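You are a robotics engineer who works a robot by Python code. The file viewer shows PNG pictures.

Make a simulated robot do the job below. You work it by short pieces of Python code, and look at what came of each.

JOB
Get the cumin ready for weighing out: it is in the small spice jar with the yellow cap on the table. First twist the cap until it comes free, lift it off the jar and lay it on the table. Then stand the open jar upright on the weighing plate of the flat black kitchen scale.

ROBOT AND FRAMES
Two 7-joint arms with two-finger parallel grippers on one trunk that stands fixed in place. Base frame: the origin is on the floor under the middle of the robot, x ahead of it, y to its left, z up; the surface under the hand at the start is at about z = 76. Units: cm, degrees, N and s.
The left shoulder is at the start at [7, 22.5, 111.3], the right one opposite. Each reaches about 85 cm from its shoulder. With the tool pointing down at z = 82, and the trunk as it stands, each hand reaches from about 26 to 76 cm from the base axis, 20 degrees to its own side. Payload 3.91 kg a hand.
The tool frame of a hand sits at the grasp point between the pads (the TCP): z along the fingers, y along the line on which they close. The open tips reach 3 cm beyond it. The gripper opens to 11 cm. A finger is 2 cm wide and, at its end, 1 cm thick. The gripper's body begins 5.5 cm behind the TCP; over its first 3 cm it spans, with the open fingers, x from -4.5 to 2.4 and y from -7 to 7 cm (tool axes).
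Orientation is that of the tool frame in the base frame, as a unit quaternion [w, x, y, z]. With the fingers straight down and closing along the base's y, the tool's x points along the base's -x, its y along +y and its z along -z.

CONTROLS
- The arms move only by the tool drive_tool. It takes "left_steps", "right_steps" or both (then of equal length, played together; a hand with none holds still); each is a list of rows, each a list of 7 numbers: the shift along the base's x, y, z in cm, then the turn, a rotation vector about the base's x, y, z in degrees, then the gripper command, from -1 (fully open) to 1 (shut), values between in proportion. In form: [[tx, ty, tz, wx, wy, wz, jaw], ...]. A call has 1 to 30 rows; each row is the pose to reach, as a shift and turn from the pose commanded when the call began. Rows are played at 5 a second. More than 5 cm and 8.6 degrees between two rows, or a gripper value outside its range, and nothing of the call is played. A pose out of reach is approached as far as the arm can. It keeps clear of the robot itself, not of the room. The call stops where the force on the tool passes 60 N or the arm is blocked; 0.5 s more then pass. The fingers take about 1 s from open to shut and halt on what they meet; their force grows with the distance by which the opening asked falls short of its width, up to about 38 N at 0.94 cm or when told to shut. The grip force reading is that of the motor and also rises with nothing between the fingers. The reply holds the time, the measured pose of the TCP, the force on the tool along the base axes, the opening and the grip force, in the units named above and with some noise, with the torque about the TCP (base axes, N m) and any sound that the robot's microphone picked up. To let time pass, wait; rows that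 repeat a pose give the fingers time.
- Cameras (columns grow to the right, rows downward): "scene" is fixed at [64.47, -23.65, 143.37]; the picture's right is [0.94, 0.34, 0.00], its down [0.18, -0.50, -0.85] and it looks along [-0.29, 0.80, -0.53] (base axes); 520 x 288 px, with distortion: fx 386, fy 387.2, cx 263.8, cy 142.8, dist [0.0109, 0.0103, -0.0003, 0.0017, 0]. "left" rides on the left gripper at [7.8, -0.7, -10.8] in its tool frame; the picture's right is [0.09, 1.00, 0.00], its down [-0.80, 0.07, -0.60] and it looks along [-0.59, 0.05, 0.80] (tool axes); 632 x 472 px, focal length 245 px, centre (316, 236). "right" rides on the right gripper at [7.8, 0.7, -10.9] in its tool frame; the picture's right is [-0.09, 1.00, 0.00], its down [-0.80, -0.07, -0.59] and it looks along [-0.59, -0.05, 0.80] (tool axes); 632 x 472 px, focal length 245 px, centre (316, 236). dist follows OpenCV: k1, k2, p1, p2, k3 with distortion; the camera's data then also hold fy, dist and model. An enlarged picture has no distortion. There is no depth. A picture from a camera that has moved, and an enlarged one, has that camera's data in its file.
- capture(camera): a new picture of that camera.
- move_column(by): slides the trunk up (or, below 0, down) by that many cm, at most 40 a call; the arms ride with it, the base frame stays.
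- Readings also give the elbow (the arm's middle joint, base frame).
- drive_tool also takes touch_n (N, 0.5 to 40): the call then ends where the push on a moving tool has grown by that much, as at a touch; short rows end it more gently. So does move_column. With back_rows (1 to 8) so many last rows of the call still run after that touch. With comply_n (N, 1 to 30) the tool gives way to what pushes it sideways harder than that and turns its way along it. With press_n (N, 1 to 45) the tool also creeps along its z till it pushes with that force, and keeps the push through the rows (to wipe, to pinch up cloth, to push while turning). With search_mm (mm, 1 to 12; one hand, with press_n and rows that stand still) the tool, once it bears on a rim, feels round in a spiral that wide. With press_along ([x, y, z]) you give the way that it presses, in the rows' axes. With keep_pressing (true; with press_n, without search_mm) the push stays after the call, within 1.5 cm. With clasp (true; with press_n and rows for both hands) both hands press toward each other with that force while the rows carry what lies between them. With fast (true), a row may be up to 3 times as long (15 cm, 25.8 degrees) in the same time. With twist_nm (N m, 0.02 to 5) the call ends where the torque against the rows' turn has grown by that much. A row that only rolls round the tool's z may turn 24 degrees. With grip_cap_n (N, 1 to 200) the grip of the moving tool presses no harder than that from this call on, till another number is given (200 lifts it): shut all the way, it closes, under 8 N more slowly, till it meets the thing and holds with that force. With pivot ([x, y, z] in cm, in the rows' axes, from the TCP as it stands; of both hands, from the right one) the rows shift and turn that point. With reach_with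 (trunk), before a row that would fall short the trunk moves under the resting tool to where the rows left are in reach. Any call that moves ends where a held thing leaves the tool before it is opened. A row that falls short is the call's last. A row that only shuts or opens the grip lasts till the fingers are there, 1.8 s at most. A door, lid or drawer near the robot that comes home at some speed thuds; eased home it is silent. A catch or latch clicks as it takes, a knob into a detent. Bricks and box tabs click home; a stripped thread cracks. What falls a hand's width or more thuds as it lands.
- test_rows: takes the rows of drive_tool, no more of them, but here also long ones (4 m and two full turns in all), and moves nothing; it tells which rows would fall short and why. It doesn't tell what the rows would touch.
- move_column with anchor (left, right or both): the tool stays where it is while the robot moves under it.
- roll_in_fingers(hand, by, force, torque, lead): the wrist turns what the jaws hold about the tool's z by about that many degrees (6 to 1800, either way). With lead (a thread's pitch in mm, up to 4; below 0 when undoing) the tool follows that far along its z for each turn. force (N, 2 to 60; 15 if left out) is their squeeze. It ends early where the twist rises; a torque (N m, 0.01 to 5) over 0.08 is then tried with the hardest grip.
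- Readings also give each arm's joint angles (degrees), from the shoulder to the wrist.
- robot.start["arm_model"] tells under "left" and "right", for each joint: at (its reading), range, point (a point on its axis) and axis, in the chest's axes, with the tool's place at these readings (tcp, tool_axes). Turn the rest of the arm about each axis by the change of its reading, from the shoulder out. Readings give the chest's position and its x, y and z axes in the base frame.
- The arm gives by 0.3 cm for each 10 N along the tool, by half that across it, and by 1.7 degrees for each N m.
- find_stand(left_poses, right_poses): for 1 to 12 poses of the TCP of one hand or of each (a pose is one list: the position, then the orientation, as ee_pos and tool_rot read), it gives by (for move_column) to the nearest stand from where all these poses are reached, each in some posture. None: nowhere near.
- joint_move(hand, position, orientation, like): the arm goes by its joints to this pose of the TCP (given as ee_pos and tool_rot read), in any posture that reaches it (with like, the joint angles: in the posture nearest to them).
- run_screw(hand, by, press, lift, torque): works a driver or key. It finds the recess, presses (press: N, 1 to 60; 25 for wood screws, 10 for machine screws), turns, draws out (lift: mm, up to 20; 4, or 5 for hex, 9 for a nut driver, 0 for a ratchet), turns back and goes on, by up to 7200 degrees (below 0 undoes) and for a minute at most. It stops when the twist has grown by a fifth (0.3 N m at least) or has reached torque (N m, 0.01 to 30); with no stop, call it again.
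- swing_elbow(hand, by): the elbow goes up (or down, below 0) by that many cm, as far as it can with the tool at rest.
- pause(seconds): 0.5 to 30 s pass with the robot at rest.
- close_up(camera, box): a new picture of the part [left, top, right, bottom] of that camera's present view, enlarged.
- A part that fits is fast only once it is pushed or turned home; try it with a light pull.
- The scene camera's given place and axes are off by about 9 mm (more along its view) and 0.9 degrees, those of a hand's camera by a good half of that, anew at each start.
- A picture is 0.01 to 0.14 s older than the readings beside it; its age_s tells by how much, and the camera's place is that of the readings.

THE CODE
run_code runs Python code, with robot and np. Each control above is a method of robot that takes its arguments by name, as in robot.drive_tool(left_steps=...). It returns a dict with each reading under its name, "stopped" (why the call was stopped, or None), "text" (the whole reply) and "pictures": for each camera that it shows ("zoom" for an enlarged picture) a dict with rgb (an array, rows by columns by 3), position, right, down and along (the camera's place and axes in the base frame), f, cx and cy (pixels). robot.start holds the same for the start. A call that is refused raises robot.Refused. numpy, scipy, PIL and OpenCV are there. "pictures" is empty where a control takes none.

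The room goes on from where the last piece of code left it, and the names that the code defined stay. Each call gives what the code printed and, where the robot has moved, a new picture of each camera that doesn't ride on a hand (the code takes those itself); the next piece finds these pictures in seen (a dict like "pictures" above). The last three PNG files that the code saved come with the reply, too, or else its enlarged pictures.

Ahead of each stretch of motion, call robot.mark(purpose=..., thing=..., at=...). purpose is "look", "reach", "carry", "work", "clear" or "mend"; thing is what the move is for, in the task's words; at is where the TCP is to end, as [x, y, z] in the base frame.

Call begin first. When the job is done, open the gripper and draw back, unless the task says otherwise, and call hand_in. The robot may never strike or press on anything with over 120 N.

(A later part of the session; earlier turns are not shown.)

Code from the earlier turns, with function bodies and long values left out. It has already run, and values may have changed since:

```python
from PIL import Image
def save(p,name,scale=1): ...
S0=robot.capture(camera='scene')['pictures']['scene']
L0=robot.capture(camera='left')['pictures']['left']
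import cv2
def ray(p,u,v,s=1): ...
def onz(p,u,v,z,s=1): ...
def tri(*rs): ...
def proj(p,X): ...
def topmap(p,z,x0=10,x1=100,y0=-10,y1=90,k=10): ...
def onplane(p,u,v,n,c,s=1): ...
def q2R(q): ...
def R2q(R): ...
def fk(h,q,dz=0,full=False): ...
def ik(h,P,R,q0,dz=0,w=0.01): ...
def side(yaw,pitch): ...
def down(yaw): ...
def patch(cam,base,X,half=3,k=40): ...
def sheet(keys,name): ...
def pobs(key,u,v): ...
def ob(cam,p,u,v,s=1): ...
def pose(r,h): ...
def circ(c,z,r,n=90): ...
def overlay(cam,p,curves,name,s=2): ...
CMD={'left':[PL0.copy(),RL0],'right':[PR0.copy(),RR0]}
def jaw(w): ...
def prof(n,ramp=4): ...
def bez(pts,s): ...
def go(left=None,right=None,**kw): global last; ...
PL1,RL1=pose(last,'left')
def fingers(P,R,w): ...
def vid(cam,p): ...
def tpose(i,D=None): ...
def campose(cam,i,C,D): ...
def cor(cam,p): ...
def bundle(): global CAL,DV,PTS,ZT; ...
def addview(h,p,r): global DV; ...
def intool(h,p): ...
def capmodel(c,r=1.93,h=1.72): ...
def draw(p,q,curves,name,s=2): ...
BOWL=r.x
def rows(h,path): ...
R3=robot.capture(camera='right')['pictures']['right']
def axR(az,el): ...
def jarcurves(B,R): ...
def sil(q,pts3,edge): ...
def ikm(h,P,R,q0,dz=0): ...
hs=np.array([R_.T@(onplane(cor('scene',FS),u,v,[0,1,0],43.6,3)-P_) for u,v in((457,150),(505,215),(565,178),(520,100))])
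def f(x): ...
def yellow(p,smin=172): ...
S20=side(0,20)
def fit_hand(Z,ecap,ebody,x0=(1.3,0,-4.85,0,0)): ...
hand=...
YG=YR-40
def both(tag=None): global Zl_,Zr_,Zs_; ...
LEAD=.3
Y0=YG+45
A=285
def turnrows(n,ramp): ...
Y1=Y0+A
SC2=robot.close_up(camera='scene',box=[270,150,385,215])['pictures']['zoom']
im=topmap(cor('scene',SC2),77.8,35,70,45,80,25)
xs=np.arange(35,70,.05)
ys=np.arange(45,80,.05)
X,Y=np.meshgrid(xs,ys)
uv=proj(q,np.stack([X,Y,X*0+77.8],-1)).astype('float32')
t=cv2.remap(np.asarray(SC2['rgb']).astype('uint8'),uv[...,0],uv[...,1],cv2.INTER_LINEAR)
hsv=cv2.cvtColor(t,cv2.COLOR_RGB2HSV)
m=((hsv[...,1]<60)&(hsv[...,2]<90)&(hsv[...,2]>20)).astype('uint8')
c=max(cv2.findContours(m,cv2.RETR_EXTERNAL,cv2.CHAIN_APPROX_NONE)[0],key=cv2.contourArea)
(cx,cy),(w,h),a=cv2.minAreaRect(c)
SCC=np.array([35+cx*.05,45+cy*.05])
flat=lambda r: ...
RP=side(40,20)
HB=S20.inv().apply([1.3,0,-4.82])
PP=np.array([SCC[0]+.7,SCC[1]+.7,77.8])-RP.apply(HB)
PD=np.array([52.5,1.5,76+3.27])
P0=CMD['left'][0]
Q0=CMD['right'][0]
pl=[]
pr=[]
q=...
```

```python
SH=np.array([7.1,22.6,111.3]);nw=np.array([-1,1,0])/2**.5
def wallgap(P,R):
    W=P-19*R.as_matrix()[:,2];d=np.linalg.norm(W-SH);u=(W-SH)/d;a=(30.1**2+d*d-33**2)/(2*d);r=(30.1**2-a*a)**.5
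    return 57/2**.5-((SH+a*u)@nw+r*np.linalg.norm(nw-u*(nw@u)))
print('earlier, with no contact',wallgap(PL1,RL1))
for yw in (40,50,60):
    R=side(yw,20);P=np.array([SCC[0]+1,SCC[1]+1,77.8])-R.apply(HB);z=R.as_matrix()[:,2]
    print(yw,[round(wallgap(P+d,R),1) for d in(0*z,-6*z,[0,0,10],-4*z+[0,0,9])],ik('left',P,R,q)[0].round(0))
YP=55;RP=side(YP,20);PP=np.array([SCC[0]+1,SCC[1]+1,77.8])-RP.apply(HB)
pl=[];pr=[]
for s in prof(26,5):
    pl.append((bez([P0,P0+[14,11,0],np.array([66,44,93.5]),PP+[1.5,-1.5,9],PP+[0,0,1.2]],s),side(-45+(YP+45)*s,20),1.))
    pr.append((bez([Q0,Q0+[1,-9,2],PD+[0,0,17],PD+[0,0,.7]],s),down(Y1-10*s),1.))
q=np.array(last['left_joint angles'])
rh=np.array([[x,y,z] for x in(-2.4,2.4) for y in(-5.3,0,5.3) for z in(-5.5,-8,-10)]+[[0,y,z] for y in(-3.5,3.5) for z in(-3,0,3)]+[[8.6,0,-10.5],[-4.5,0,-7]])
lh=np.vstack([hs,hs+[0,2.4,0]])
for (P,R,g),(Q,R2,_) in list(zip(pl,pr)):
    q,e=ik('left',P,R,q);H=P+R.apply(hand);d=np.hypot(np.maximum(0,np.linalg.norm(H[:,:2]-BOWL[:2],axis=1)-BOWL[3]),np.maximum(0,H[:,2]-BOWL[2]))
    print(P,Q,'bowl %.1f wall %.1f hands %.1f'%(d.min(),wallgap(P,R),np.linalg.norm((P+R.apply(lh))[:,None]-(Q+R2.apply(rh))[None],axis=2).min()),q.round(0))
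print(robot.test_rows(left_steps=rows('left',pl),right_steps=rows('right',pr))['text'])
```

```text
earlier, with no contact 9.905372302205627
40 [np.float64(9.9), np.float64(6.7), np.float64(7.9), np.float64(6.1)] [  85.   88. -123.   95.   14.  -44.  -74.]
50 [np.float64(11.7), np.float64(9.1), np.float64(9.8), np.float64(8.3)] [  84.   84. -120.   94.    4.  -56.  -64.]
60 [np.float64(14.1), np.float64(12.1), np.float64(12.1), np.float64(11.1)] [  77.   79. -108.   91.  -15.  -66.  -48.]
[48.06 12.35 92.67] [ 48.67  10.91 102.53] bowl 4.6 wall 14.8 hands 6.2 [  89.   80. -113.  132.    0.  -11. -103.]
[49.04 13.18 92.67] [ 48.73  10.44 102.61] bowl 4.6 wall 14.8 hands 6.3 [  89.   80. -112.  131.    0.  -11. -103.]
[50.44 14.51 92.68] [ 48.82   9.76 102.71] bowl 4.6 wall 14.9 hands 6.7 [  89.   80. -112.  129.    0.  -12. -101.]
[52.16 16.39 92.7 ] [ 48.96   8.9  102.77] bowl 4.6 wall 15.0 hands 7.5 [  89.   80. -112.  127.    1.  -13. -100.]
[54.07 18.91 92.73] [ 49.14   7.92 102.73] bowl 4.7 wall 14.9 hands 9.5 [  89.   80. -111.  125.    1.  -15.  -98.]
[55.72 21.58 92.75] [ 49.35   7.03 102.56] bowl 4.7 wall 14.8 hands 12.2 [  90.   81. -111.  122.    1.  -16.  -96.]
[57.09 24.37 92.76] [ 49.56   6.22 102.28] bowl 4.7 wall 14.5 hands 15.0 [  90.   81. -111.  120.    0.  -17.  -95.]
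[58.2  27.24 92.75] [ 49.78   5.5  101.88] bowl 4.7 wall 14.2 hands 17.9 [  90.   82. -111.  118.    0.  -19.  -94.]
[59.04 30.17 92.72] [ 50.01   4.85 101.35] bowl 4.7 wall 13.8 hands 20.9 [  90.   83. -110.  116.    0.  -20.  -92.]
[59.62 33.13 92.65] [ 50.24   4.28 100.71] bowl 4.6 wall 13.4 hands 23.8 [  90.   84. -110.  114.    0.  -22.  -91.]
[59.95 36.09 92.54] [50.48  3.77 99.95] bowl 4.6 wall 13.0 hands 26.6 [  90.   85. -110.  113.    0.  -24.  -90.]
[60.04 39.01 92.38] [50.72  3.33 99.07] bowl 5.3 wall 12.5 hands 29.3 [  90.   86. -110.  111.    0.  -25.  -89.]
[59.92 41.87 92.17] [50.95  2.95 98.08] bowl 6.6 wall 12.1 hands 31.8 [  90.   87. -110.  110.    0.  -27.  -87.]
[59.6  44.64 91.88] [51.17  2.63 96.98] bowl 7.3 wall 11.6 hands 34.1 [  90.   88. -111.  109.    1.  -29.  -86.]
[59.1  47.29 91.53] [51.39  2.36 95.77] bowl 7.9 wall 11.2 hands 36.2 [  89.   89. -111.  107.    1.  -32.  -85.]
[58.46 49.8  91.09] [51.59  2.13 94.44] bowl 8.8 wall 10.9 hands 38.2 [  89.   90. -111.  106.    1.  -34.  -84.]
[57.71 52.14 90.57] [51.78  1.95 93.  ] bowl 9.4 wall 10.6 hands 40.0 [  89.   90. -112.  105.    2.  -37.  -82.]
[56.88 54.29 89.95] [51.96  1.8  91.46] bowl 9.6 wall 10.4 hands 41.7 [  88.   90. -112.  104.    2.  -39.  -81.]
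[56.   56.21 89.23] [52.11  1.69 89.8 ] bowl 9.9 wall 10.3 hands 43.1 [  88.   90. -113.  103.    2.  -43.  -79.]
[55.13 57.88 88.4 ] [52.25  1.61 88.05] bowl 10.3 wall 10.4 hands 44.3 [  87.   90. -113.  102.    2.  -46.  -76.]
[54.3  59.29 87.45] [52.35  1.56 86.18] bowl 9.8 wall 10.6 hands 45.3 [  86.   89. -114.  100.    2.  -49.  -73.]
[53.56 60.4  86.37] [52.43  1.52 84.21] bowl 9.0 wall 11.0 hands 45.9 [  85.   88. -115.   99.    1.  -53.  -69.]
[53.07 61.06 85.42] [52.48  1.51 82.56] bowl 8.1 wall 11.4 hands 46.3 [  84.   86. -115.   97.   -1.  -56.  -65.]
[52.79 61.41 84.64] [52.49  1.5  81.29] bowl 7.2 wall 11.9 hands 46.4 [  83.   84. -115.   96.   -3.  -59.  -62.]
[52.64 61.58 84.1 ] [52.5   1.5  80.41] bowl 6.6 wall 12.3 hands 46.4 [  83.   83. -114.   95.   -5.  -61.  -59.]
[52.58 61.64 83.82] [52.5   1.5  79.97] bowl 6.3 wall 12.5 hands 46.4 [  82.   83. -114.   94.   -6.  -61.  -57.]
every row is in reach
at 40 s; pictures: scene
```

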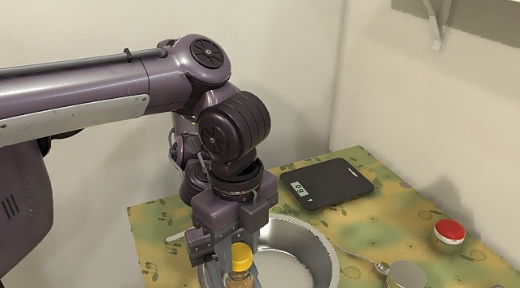

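```python
robot.mark(purpose='carry',thing='yellow cap',at=PD.tolist())
go(left=pl,right=pr)
if not last['stopped']:
    Q0,RQ=CMD['right']
    go(right=[(Q0-[0,0,z],RQ,1.) for z in(.2,.38,.53,.66,.78,.89,1.0,1.1)],touch_n=2)
save(robot.capture(camera='right')['pictures']['right'],'r.png',2);save(robot.capture(camera='left')['pictures']['left'],'l.png',2)
save(robot.close_up(camera='scene',box=[260,125,390,215])['pictures']['zoom'],'s.png',3)
```

```text
clock: 46.0
left_ee_pos: [52.51, 61.53, 83.98]
left_tool_rot: [-0.264, 0.728, 0.376, 0.509]
left_wrist_force: [0.4, -0.1, -1.2]
left_torque: [-0.02, -0.01, 0.04]
left_grip_width: 4.19
left_grip_force: 37.9
left_joint angles: [87.5, 83.4, -119.1, 95.9, -5.7, -61.8, -57.7]
left_elbow: [12.4, 52.29, 110.17]
right_ee_pos: [52.27, 1.46, 80.05]
right_tool_rot: [0.0, 0.299, 0.954, -0.003]
right_wrist_force: [-0.4, 0.6, -0.4]
right_torque: [-0.03, 0.0, 0.01]
right_grip_width: 3.78
right_grip_force: 38.4
right_joint angles: [109.5, -2.9, -130.3, 76.8, -53.3, 27.8, -153.3]
right_elbow: [35.59, -19.57, 120.26]
left joints allow a turn about the tool's z of: [120.0, -240.0]
right joints allow a turn about the tool's z of: [340.0, -30.0]
trunk travel left (down, up): [-60.8, 33.2]
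chest position: [0.48, 0.25, 111.3]
chest axes: [[1.0, 0.0, -0.0042], [0.0, 1.0, -0.0027], [0.0042, 0.0027, 1.0]]
clock: 47.7
left_ee_pos: [52.51, 61.51, 83.97]
left_tool_rot: [-0.265, 0.728, 0.376, 0.509]
left_wrist_force: [0.2, 0.0, -0.5]
left_torque: [0.03, 0.02, -0.01]
left_grip_width: 4.19
left_grip_force: 37.6
left_joint angles: [87.5, 83.4, -119.1, 95.9, -5.7, -61.8, -57.7]
left_elbow: [12.4, 52.29, 110.17]
right_ee_pos: [52.22, 1.46, 79.32]
right_tool_rot: [0.0, 0.299, 0.954, -0.003]
right_wrist_force: [1.0, 0.7, 0.2]
right_torque: [-0.01, -0.01, -0.02]
right_grip_width: 3.78
right_grip_force: 38.3
right_joint angles: [108.7, -3.0, -130.7, 76.5, -52.9, 27.2, -153.4]
right_elbow: [35.73, -19.64, 119.96]
right joints allow a turn about the tool's z of: [340.0, -30.0]
trunk travel left (down, up): [-60.8, 33.2]
chest position: [0.48, 0.25, 111.3]
chest axes: [[1.0, 0.0, -0.0042], [0.0, 1.0, -0.0026], [0.0042, 0.0026, 1.0]]
stopped in row 6 (right hand): the force on the tool changed by as much as was asked; the commanded pose now lies on the row's line, as far along as the tool got
at 48 s; pictures: scene, r.png, l.png, s.png
```

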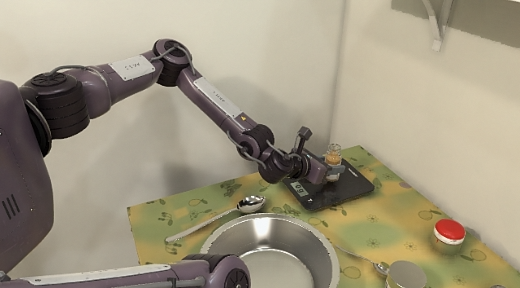

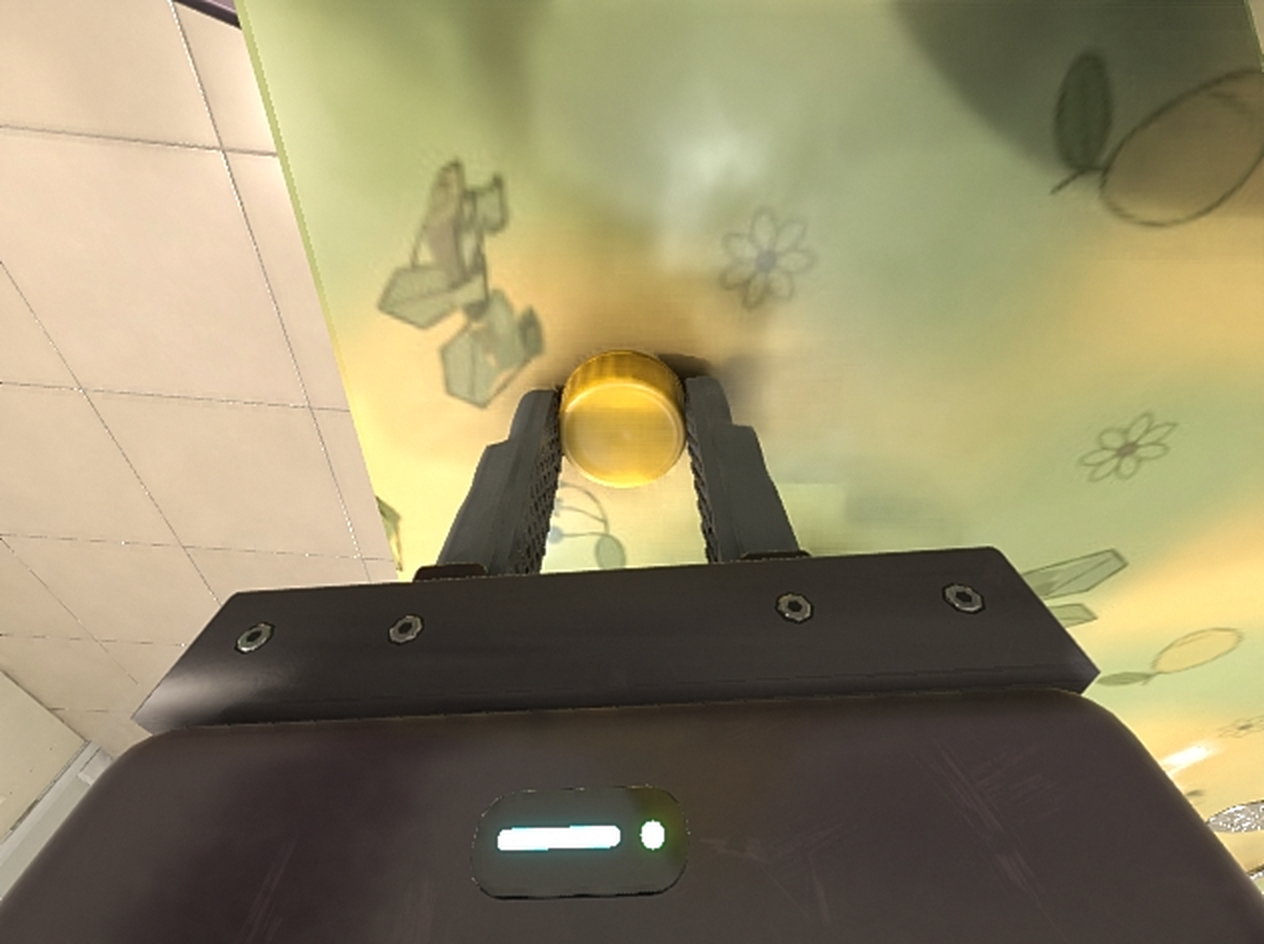

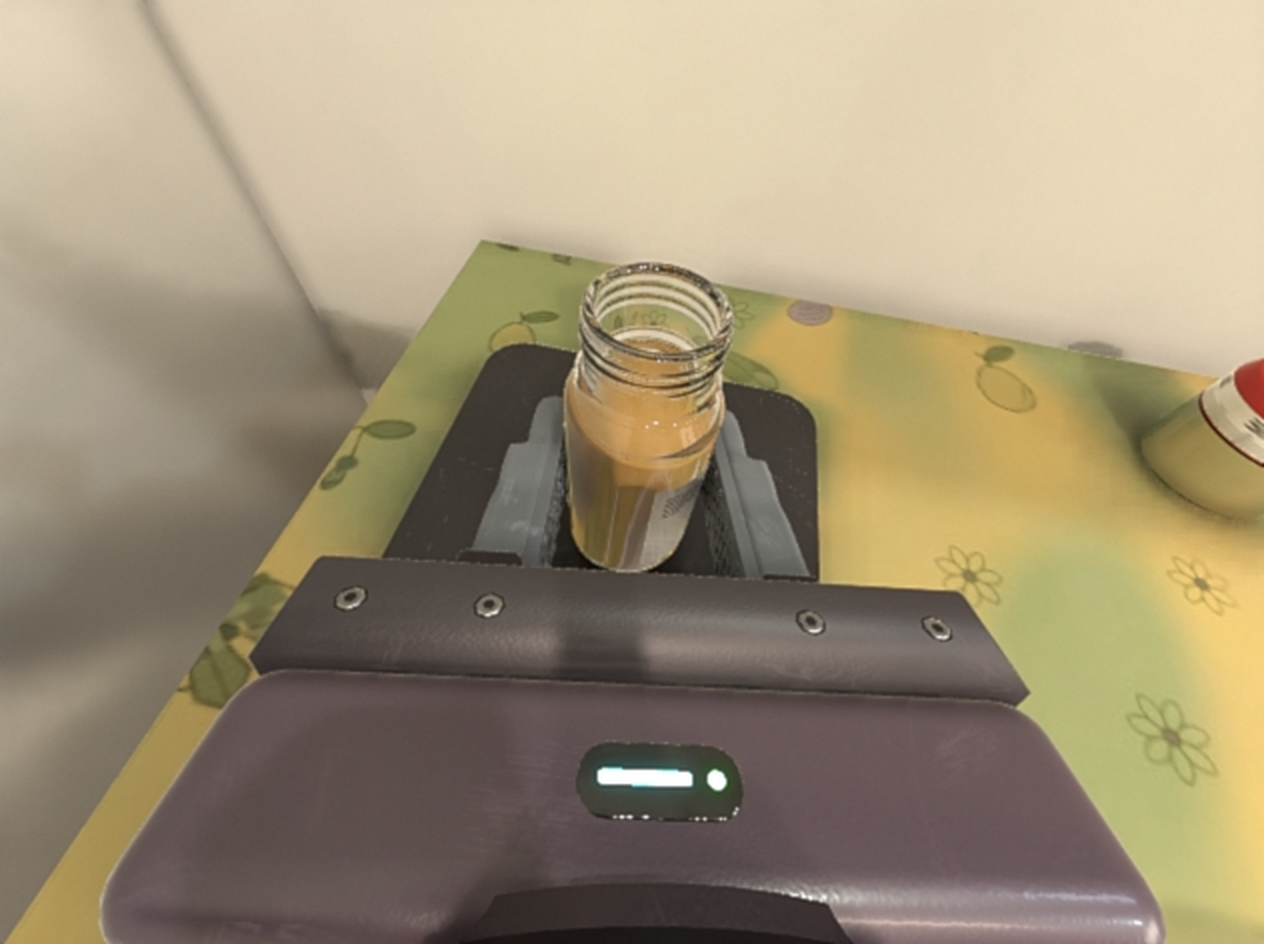

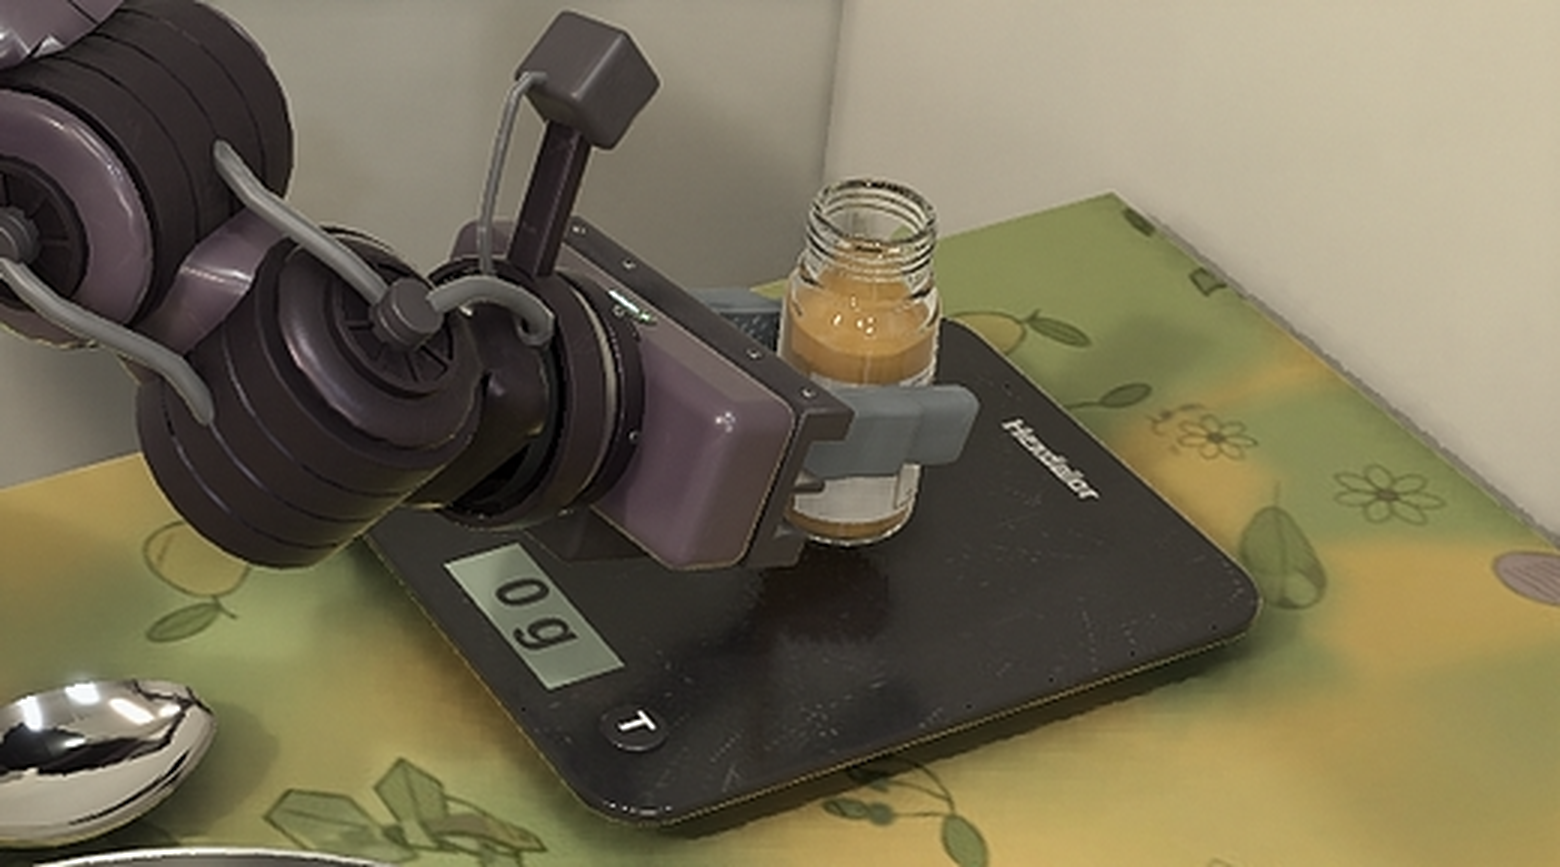

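```python
Q0,RQ=CMD['right'];QE=Q0+[-4,-4,13]
robot.mark(purpose='clear',thing='yellow cap',at=QE.tolist())
go(right=[(Q0,RQ,jaw(6))]+[(bez([Q0,Q0+[0,0,8],QE],s),RQ,jaw(6+5*s)) for s in prof(8,3)])
save(robot.capture(camera='right')['pictures']['right'],'r.png',2)
if not last['stopped']:
    robot.mark(purpose='carry',thing='open spice jar',at=PP.tolist())
    P0=CMD['left'][0]
    go(left=[(P0-[0,0,z],RP,1.) for z in(.3,.6,.85,1.03,1.17,1.29,1.4,1.5,1.6,1.7,1.8)],touch_n=2.5)
    save(robot.close_up(camera='scene',box=[260,125,390,215])['pictures']['zoom'],'s.png',3)
```

```text
clock: 50.4
left_ee_pos: [52.52, 61.52, 83.96]
left_tool_rot: [-0.264, 0.728, 0.376, 0.509]
left_wrist_force: [-0.6, -0.2, -0.7]
left_torque: [0.01, 0.04, 0.0]
left_grip_width: 4.19
left_grip_force: 37.8
left_joint angles: [87.4, 83.3, -119.1, 95.8, -5.8, -61.7, -57.6]
left_elbow: [12.4, 52.29, 110.17]
right_ee_pos: [48.23, -2.64, 92.4]
right_tool_rot: [0.0, 0.302, 0.953, 0.001]
right_wrist_force: [-0.3, -0.8, 0.1]
right_torque: [0.01, -0.02, -0.02]
right_grip_width: 10.77
right_grip_force: 0.1
right_joint angles: [126.6, 10.1, -123.1, 95.4, -60.8, 33.2, -151.4]
right_elbow: [31.47, -26.08, 127.98]
right joints allow a turn about the tool's z of: [330.0, -40.0]
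trunk travel left (down, up): [-60.8, 33.2]
chest position: [0.44, 0.22, 111.3]
chest axes: [[1.0, 0.0, -0.0039], [0.0, 1.0, -0.0023], [0.0039, 0.0023, 1.0]]
clock: 52.4
left_ee_pos: [52.67, 61.55, 82.8]
left_tool_rot: [-0.264, 0.728, 0.375, 0.509]
left_wrist_force: [0.4, -0.2, -1.3]
left_torque: [-0.07, 0.02, 0.01]
left_grip_width: 4.19
left_grip_force: 37.9
left_joint angles: [86.0, 82.0, -119.9, 94.6, -4.0, -61.6, -57.1]
left_elbow: [12.76, 52.02, 109.91]
right_ee_pos: [48.25, -2.62, 92.37]
right_tool_rot: [0.0, 0.302, 0.953, 0.0]
right_wrist_force: [-0.1, -0.4, -0.4]
right_torque: [0.02, 0.03, 0.03]
right_grip_width: 10.77
right_grip_force: 0.0
right_joint angles: [126.5, 10.0, -123.1, 95.3, -60.8, 33.2, -151.4]
right_elbow: [31.47, -26.08, 127.98]
left joints allow a turn about the tool's z of: [130.0, -240.0]
trunk travel left (down, up): [-60.9, 33.1]
chest position: [0.45, 0.22, 111.3]
chest axes: [[1.0, 0.0, -0.0039], [0.0, 1.0, -0.0024], [0.0039, 0.0024, 1.0]]
stopped in row 8 (left hand): the force on the tool changed by as much as was asked; the commanded pose now lies on the row's line, as far along as the tool got
at 52 s; pictures: scene, r.png, s.png
```

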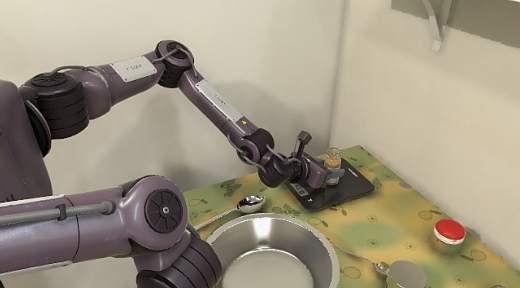

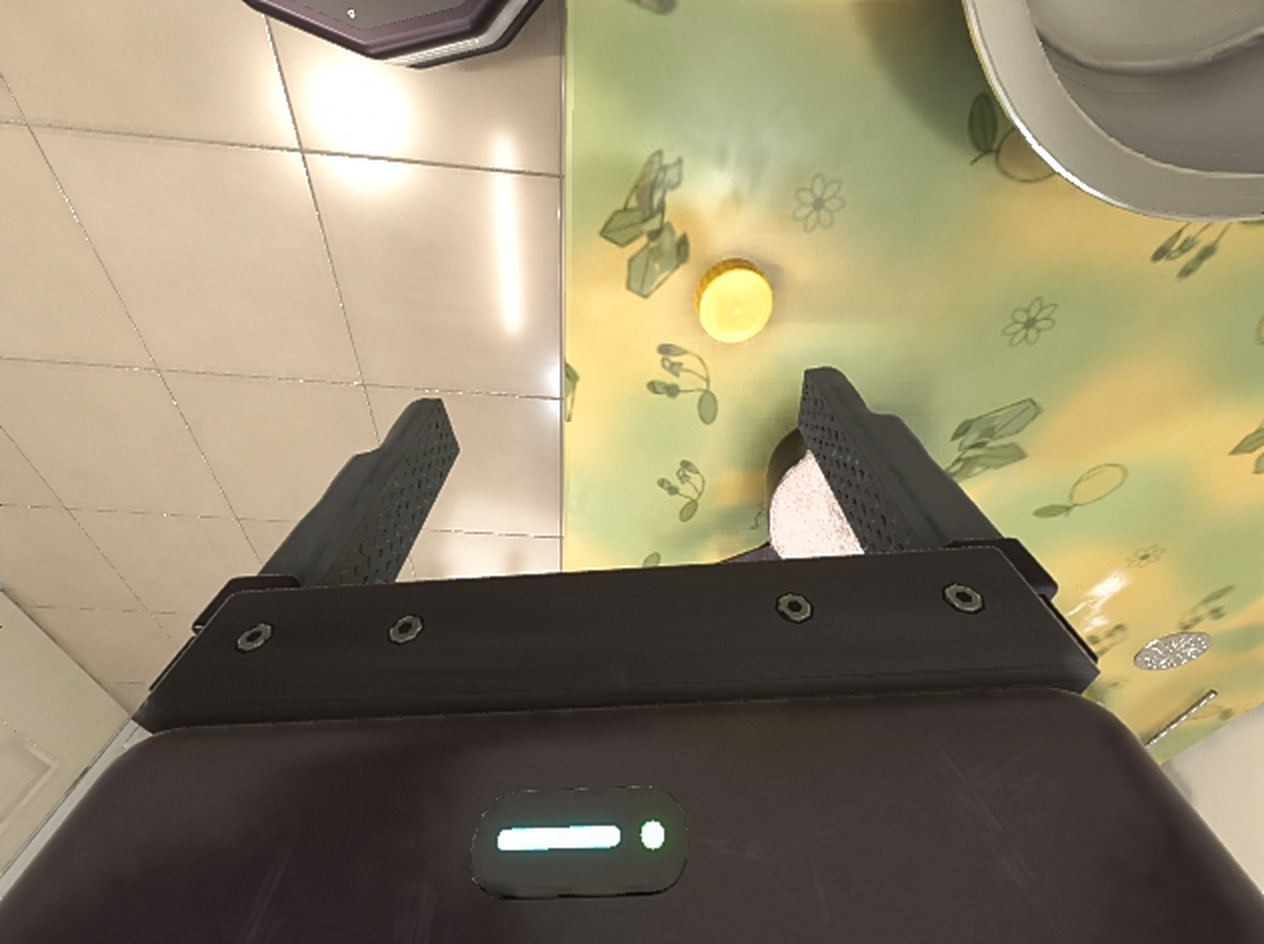

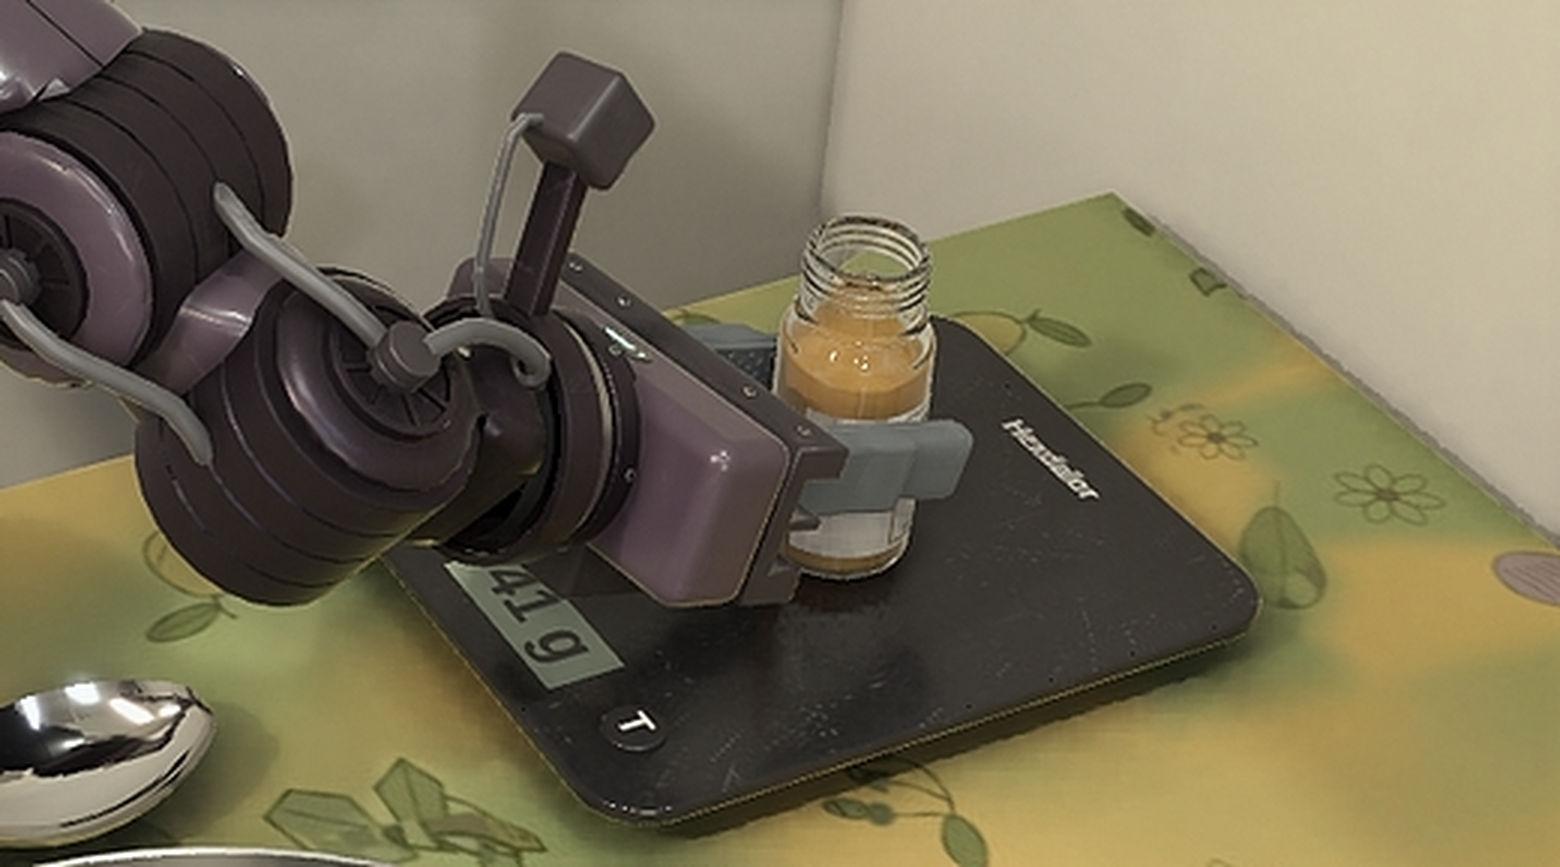

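```python
P0,R_=CMD['left'];z=R_.as_matrix()[:,2];PE=P0-7*z+[3,-5,8]
pl=[(P0,R_,jaw(5.2)),(P0,R_,jaw(8))]+[(bez([P0,P0-7*z+[0,0,1],PE],s),R_,jaw(min(11,8+6*s))) for s in prof(10,3)]
print([round(wallgap(P,R),1) for P,R,g in pl])
t=robot.test_rows(left_steps=rows('left',pl))['text'];print(t)
assert t.startswith('every') and min(wallgap(P,R) for P,R,g in pl)>9.5
robot.mark(purpose='clear',thing='open spice jar',at=PE.tolist())
go(left=pl)
save(robot.capture(camera='left')['pictures']['left'],'l.png',2)
Ze=robot.close_up(camera='scene',box=[250,135,480,288])['pictures']['zoom'];save(Ze,'s.png',3)
S9=robot.capture(camera='scene')['pictures']['scene']
Image.fromarray(np.vstack([S0['rgb'][130:,120:],S9['rgb'][130:,120:]]).astype('uint8')).resize((1200,948),Image.LANCZOS).save('r.png')
```

```text
[np.float64(12.8), np.float64(12.8), np.float64(12.5), np.float64(12.0), np.float64(11.5), np.float64(11.2), np.float64(11.0), np.float64(11.1), np.float64(11.4), np.float64(11.9), np.float64(12.4), np.float64(12.7)]
every row is in reach
clock: 56.0
left_ee_pos: [51.7, 51.27, 93.09]
left_tool_rot: [-0.264, 0.729, 0.374, 0.509]
left_wrist_force: [-0.3, -0.1, -0.6]
left_torque: [0.0, -0.04, -0.04]
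left_grip_width: 10.98
left_grip_force: 0.0
left_joint angles: [83.1, 77.3, -90.3, 110.1, -74.5, -73.8, -10.1]
left_elbow: [15.67, 51.48, 110.18]
right_ee_pos: [48.25, -2.64, 92.38]
right_tool_rot: [0.0, 0.302, 0.953, 0.0]
right_wrist_force: [0.4, -0.3, -0.7]
right_torque: [0.01, 0.02, -0.02]
right_grip_width: 10.77
right_grip_force: 0.1
right_joint angles: [126.6, 10.0, -123.1, 95.3, -60.8, 33.2, -151.3]
right_elbow: [31.88, -26.11, 128.14]
left joints allow a turn about the tool's z of: [180.0, -360.0]
trunk travel left (down, up): [-60.9, 33.1]
chest position: [0.48, 0.23, 111.31]
chest axes: [[1.0, 0.0001, -0.0041], [-0.0001, 1.0, -0.0017], [0.0041, 0.0017, 1.0]]
at 56 s; pictures: scene, l.png, s.png, r.png
```

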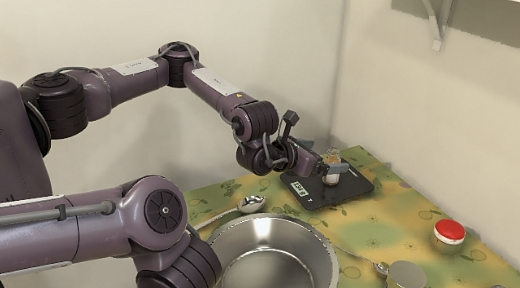

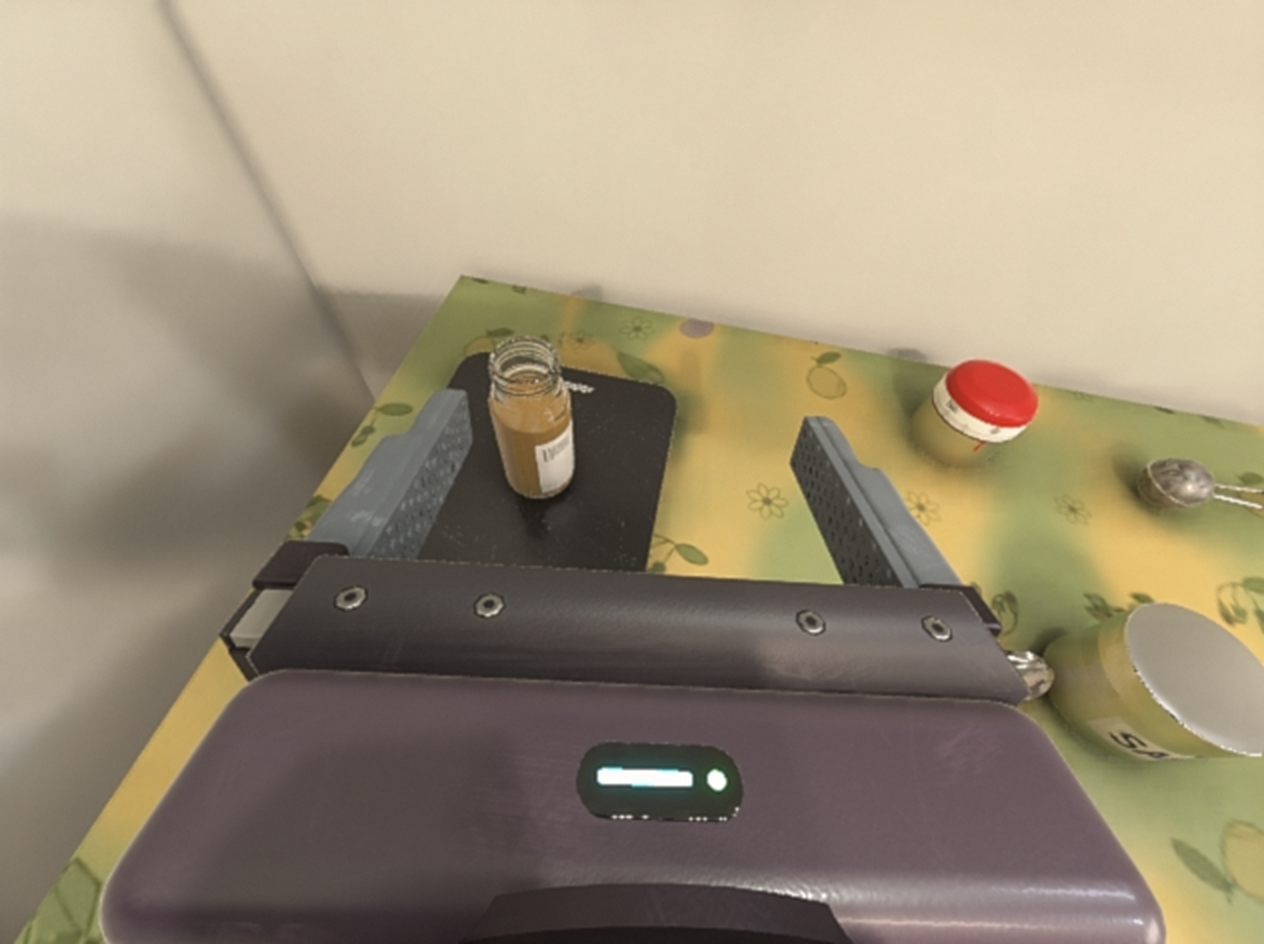

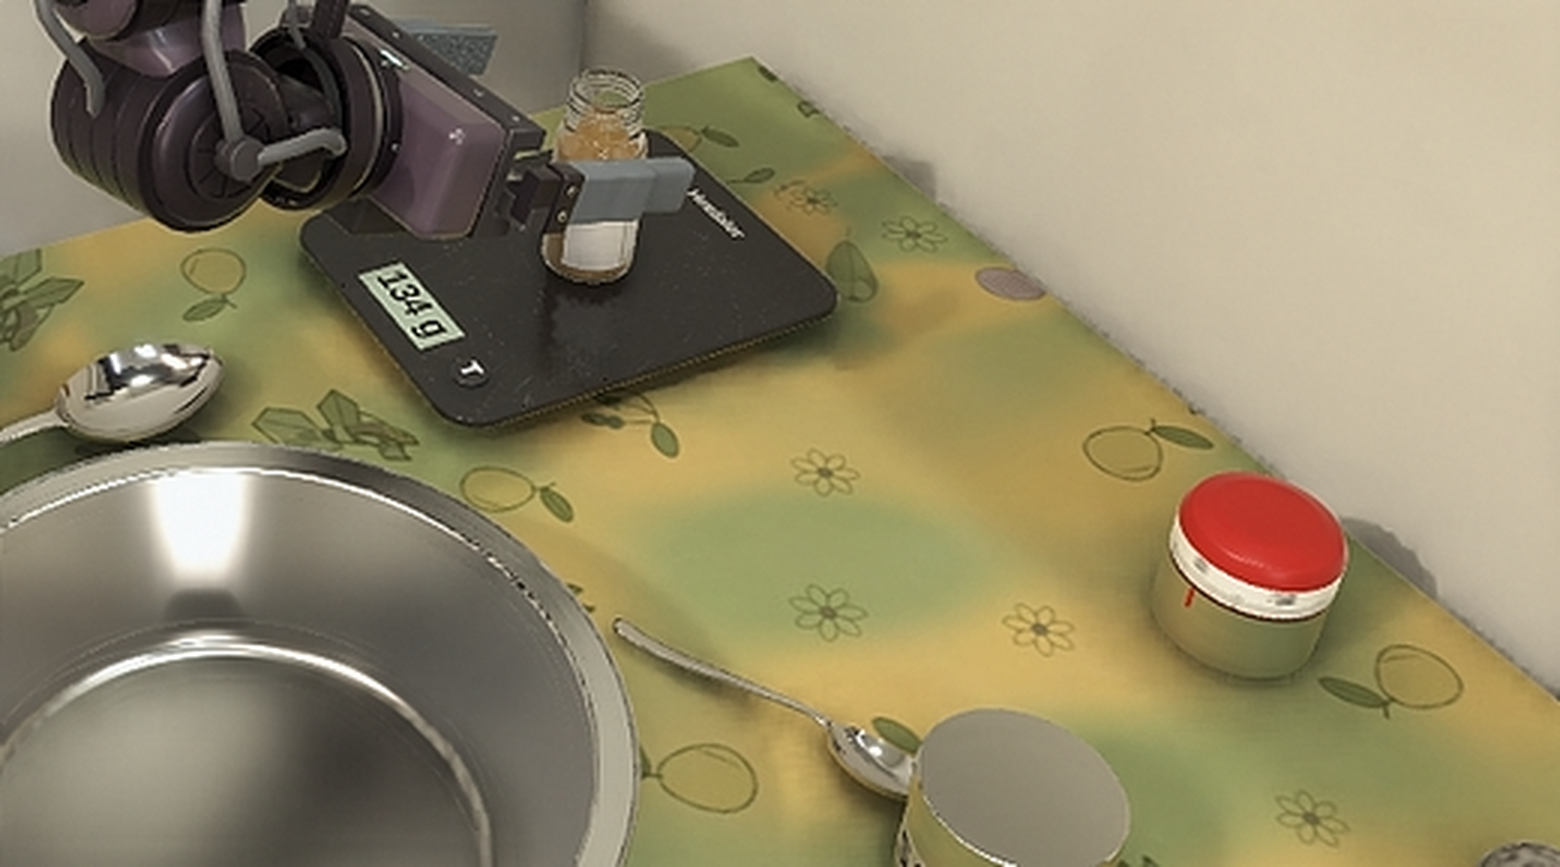

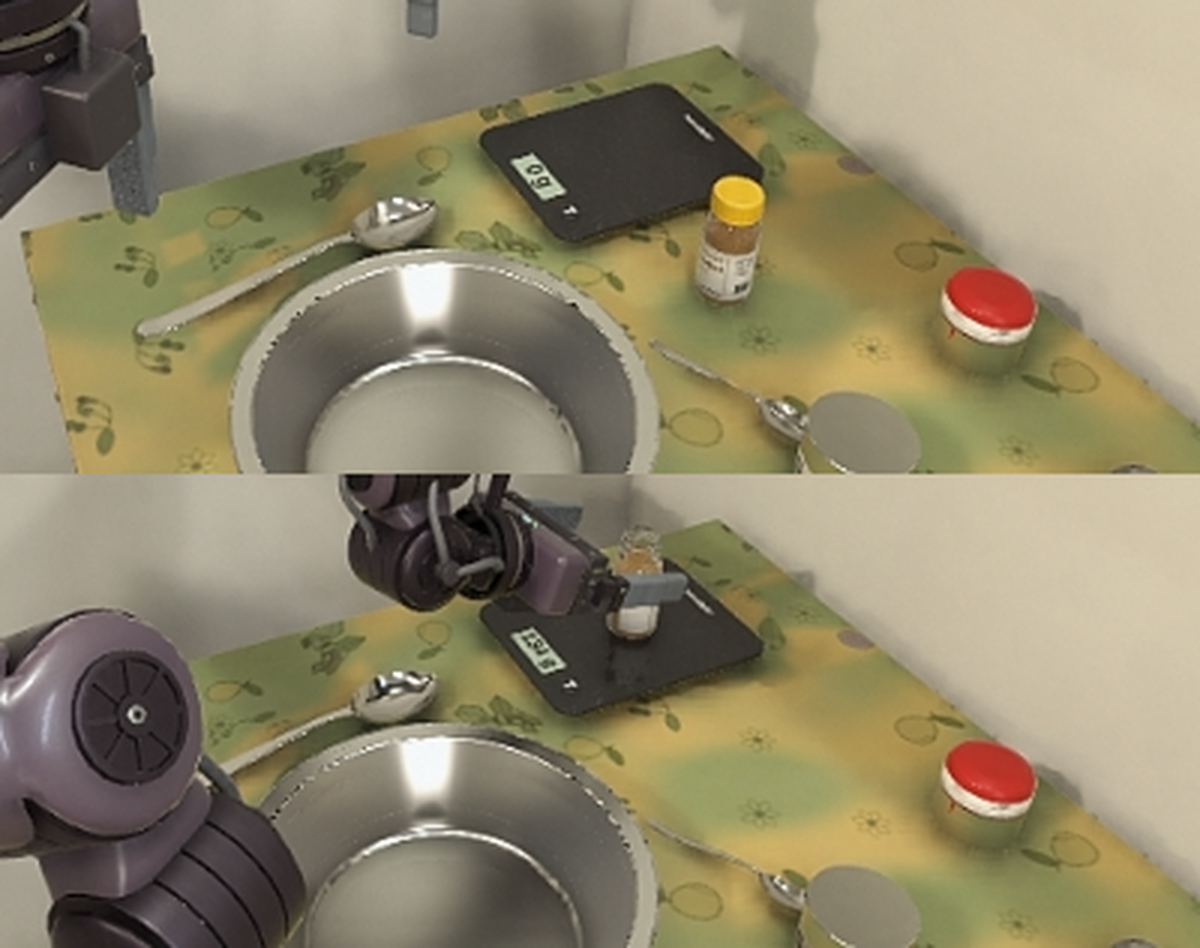

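Request:
hand_in()

```text
Handed in.
```

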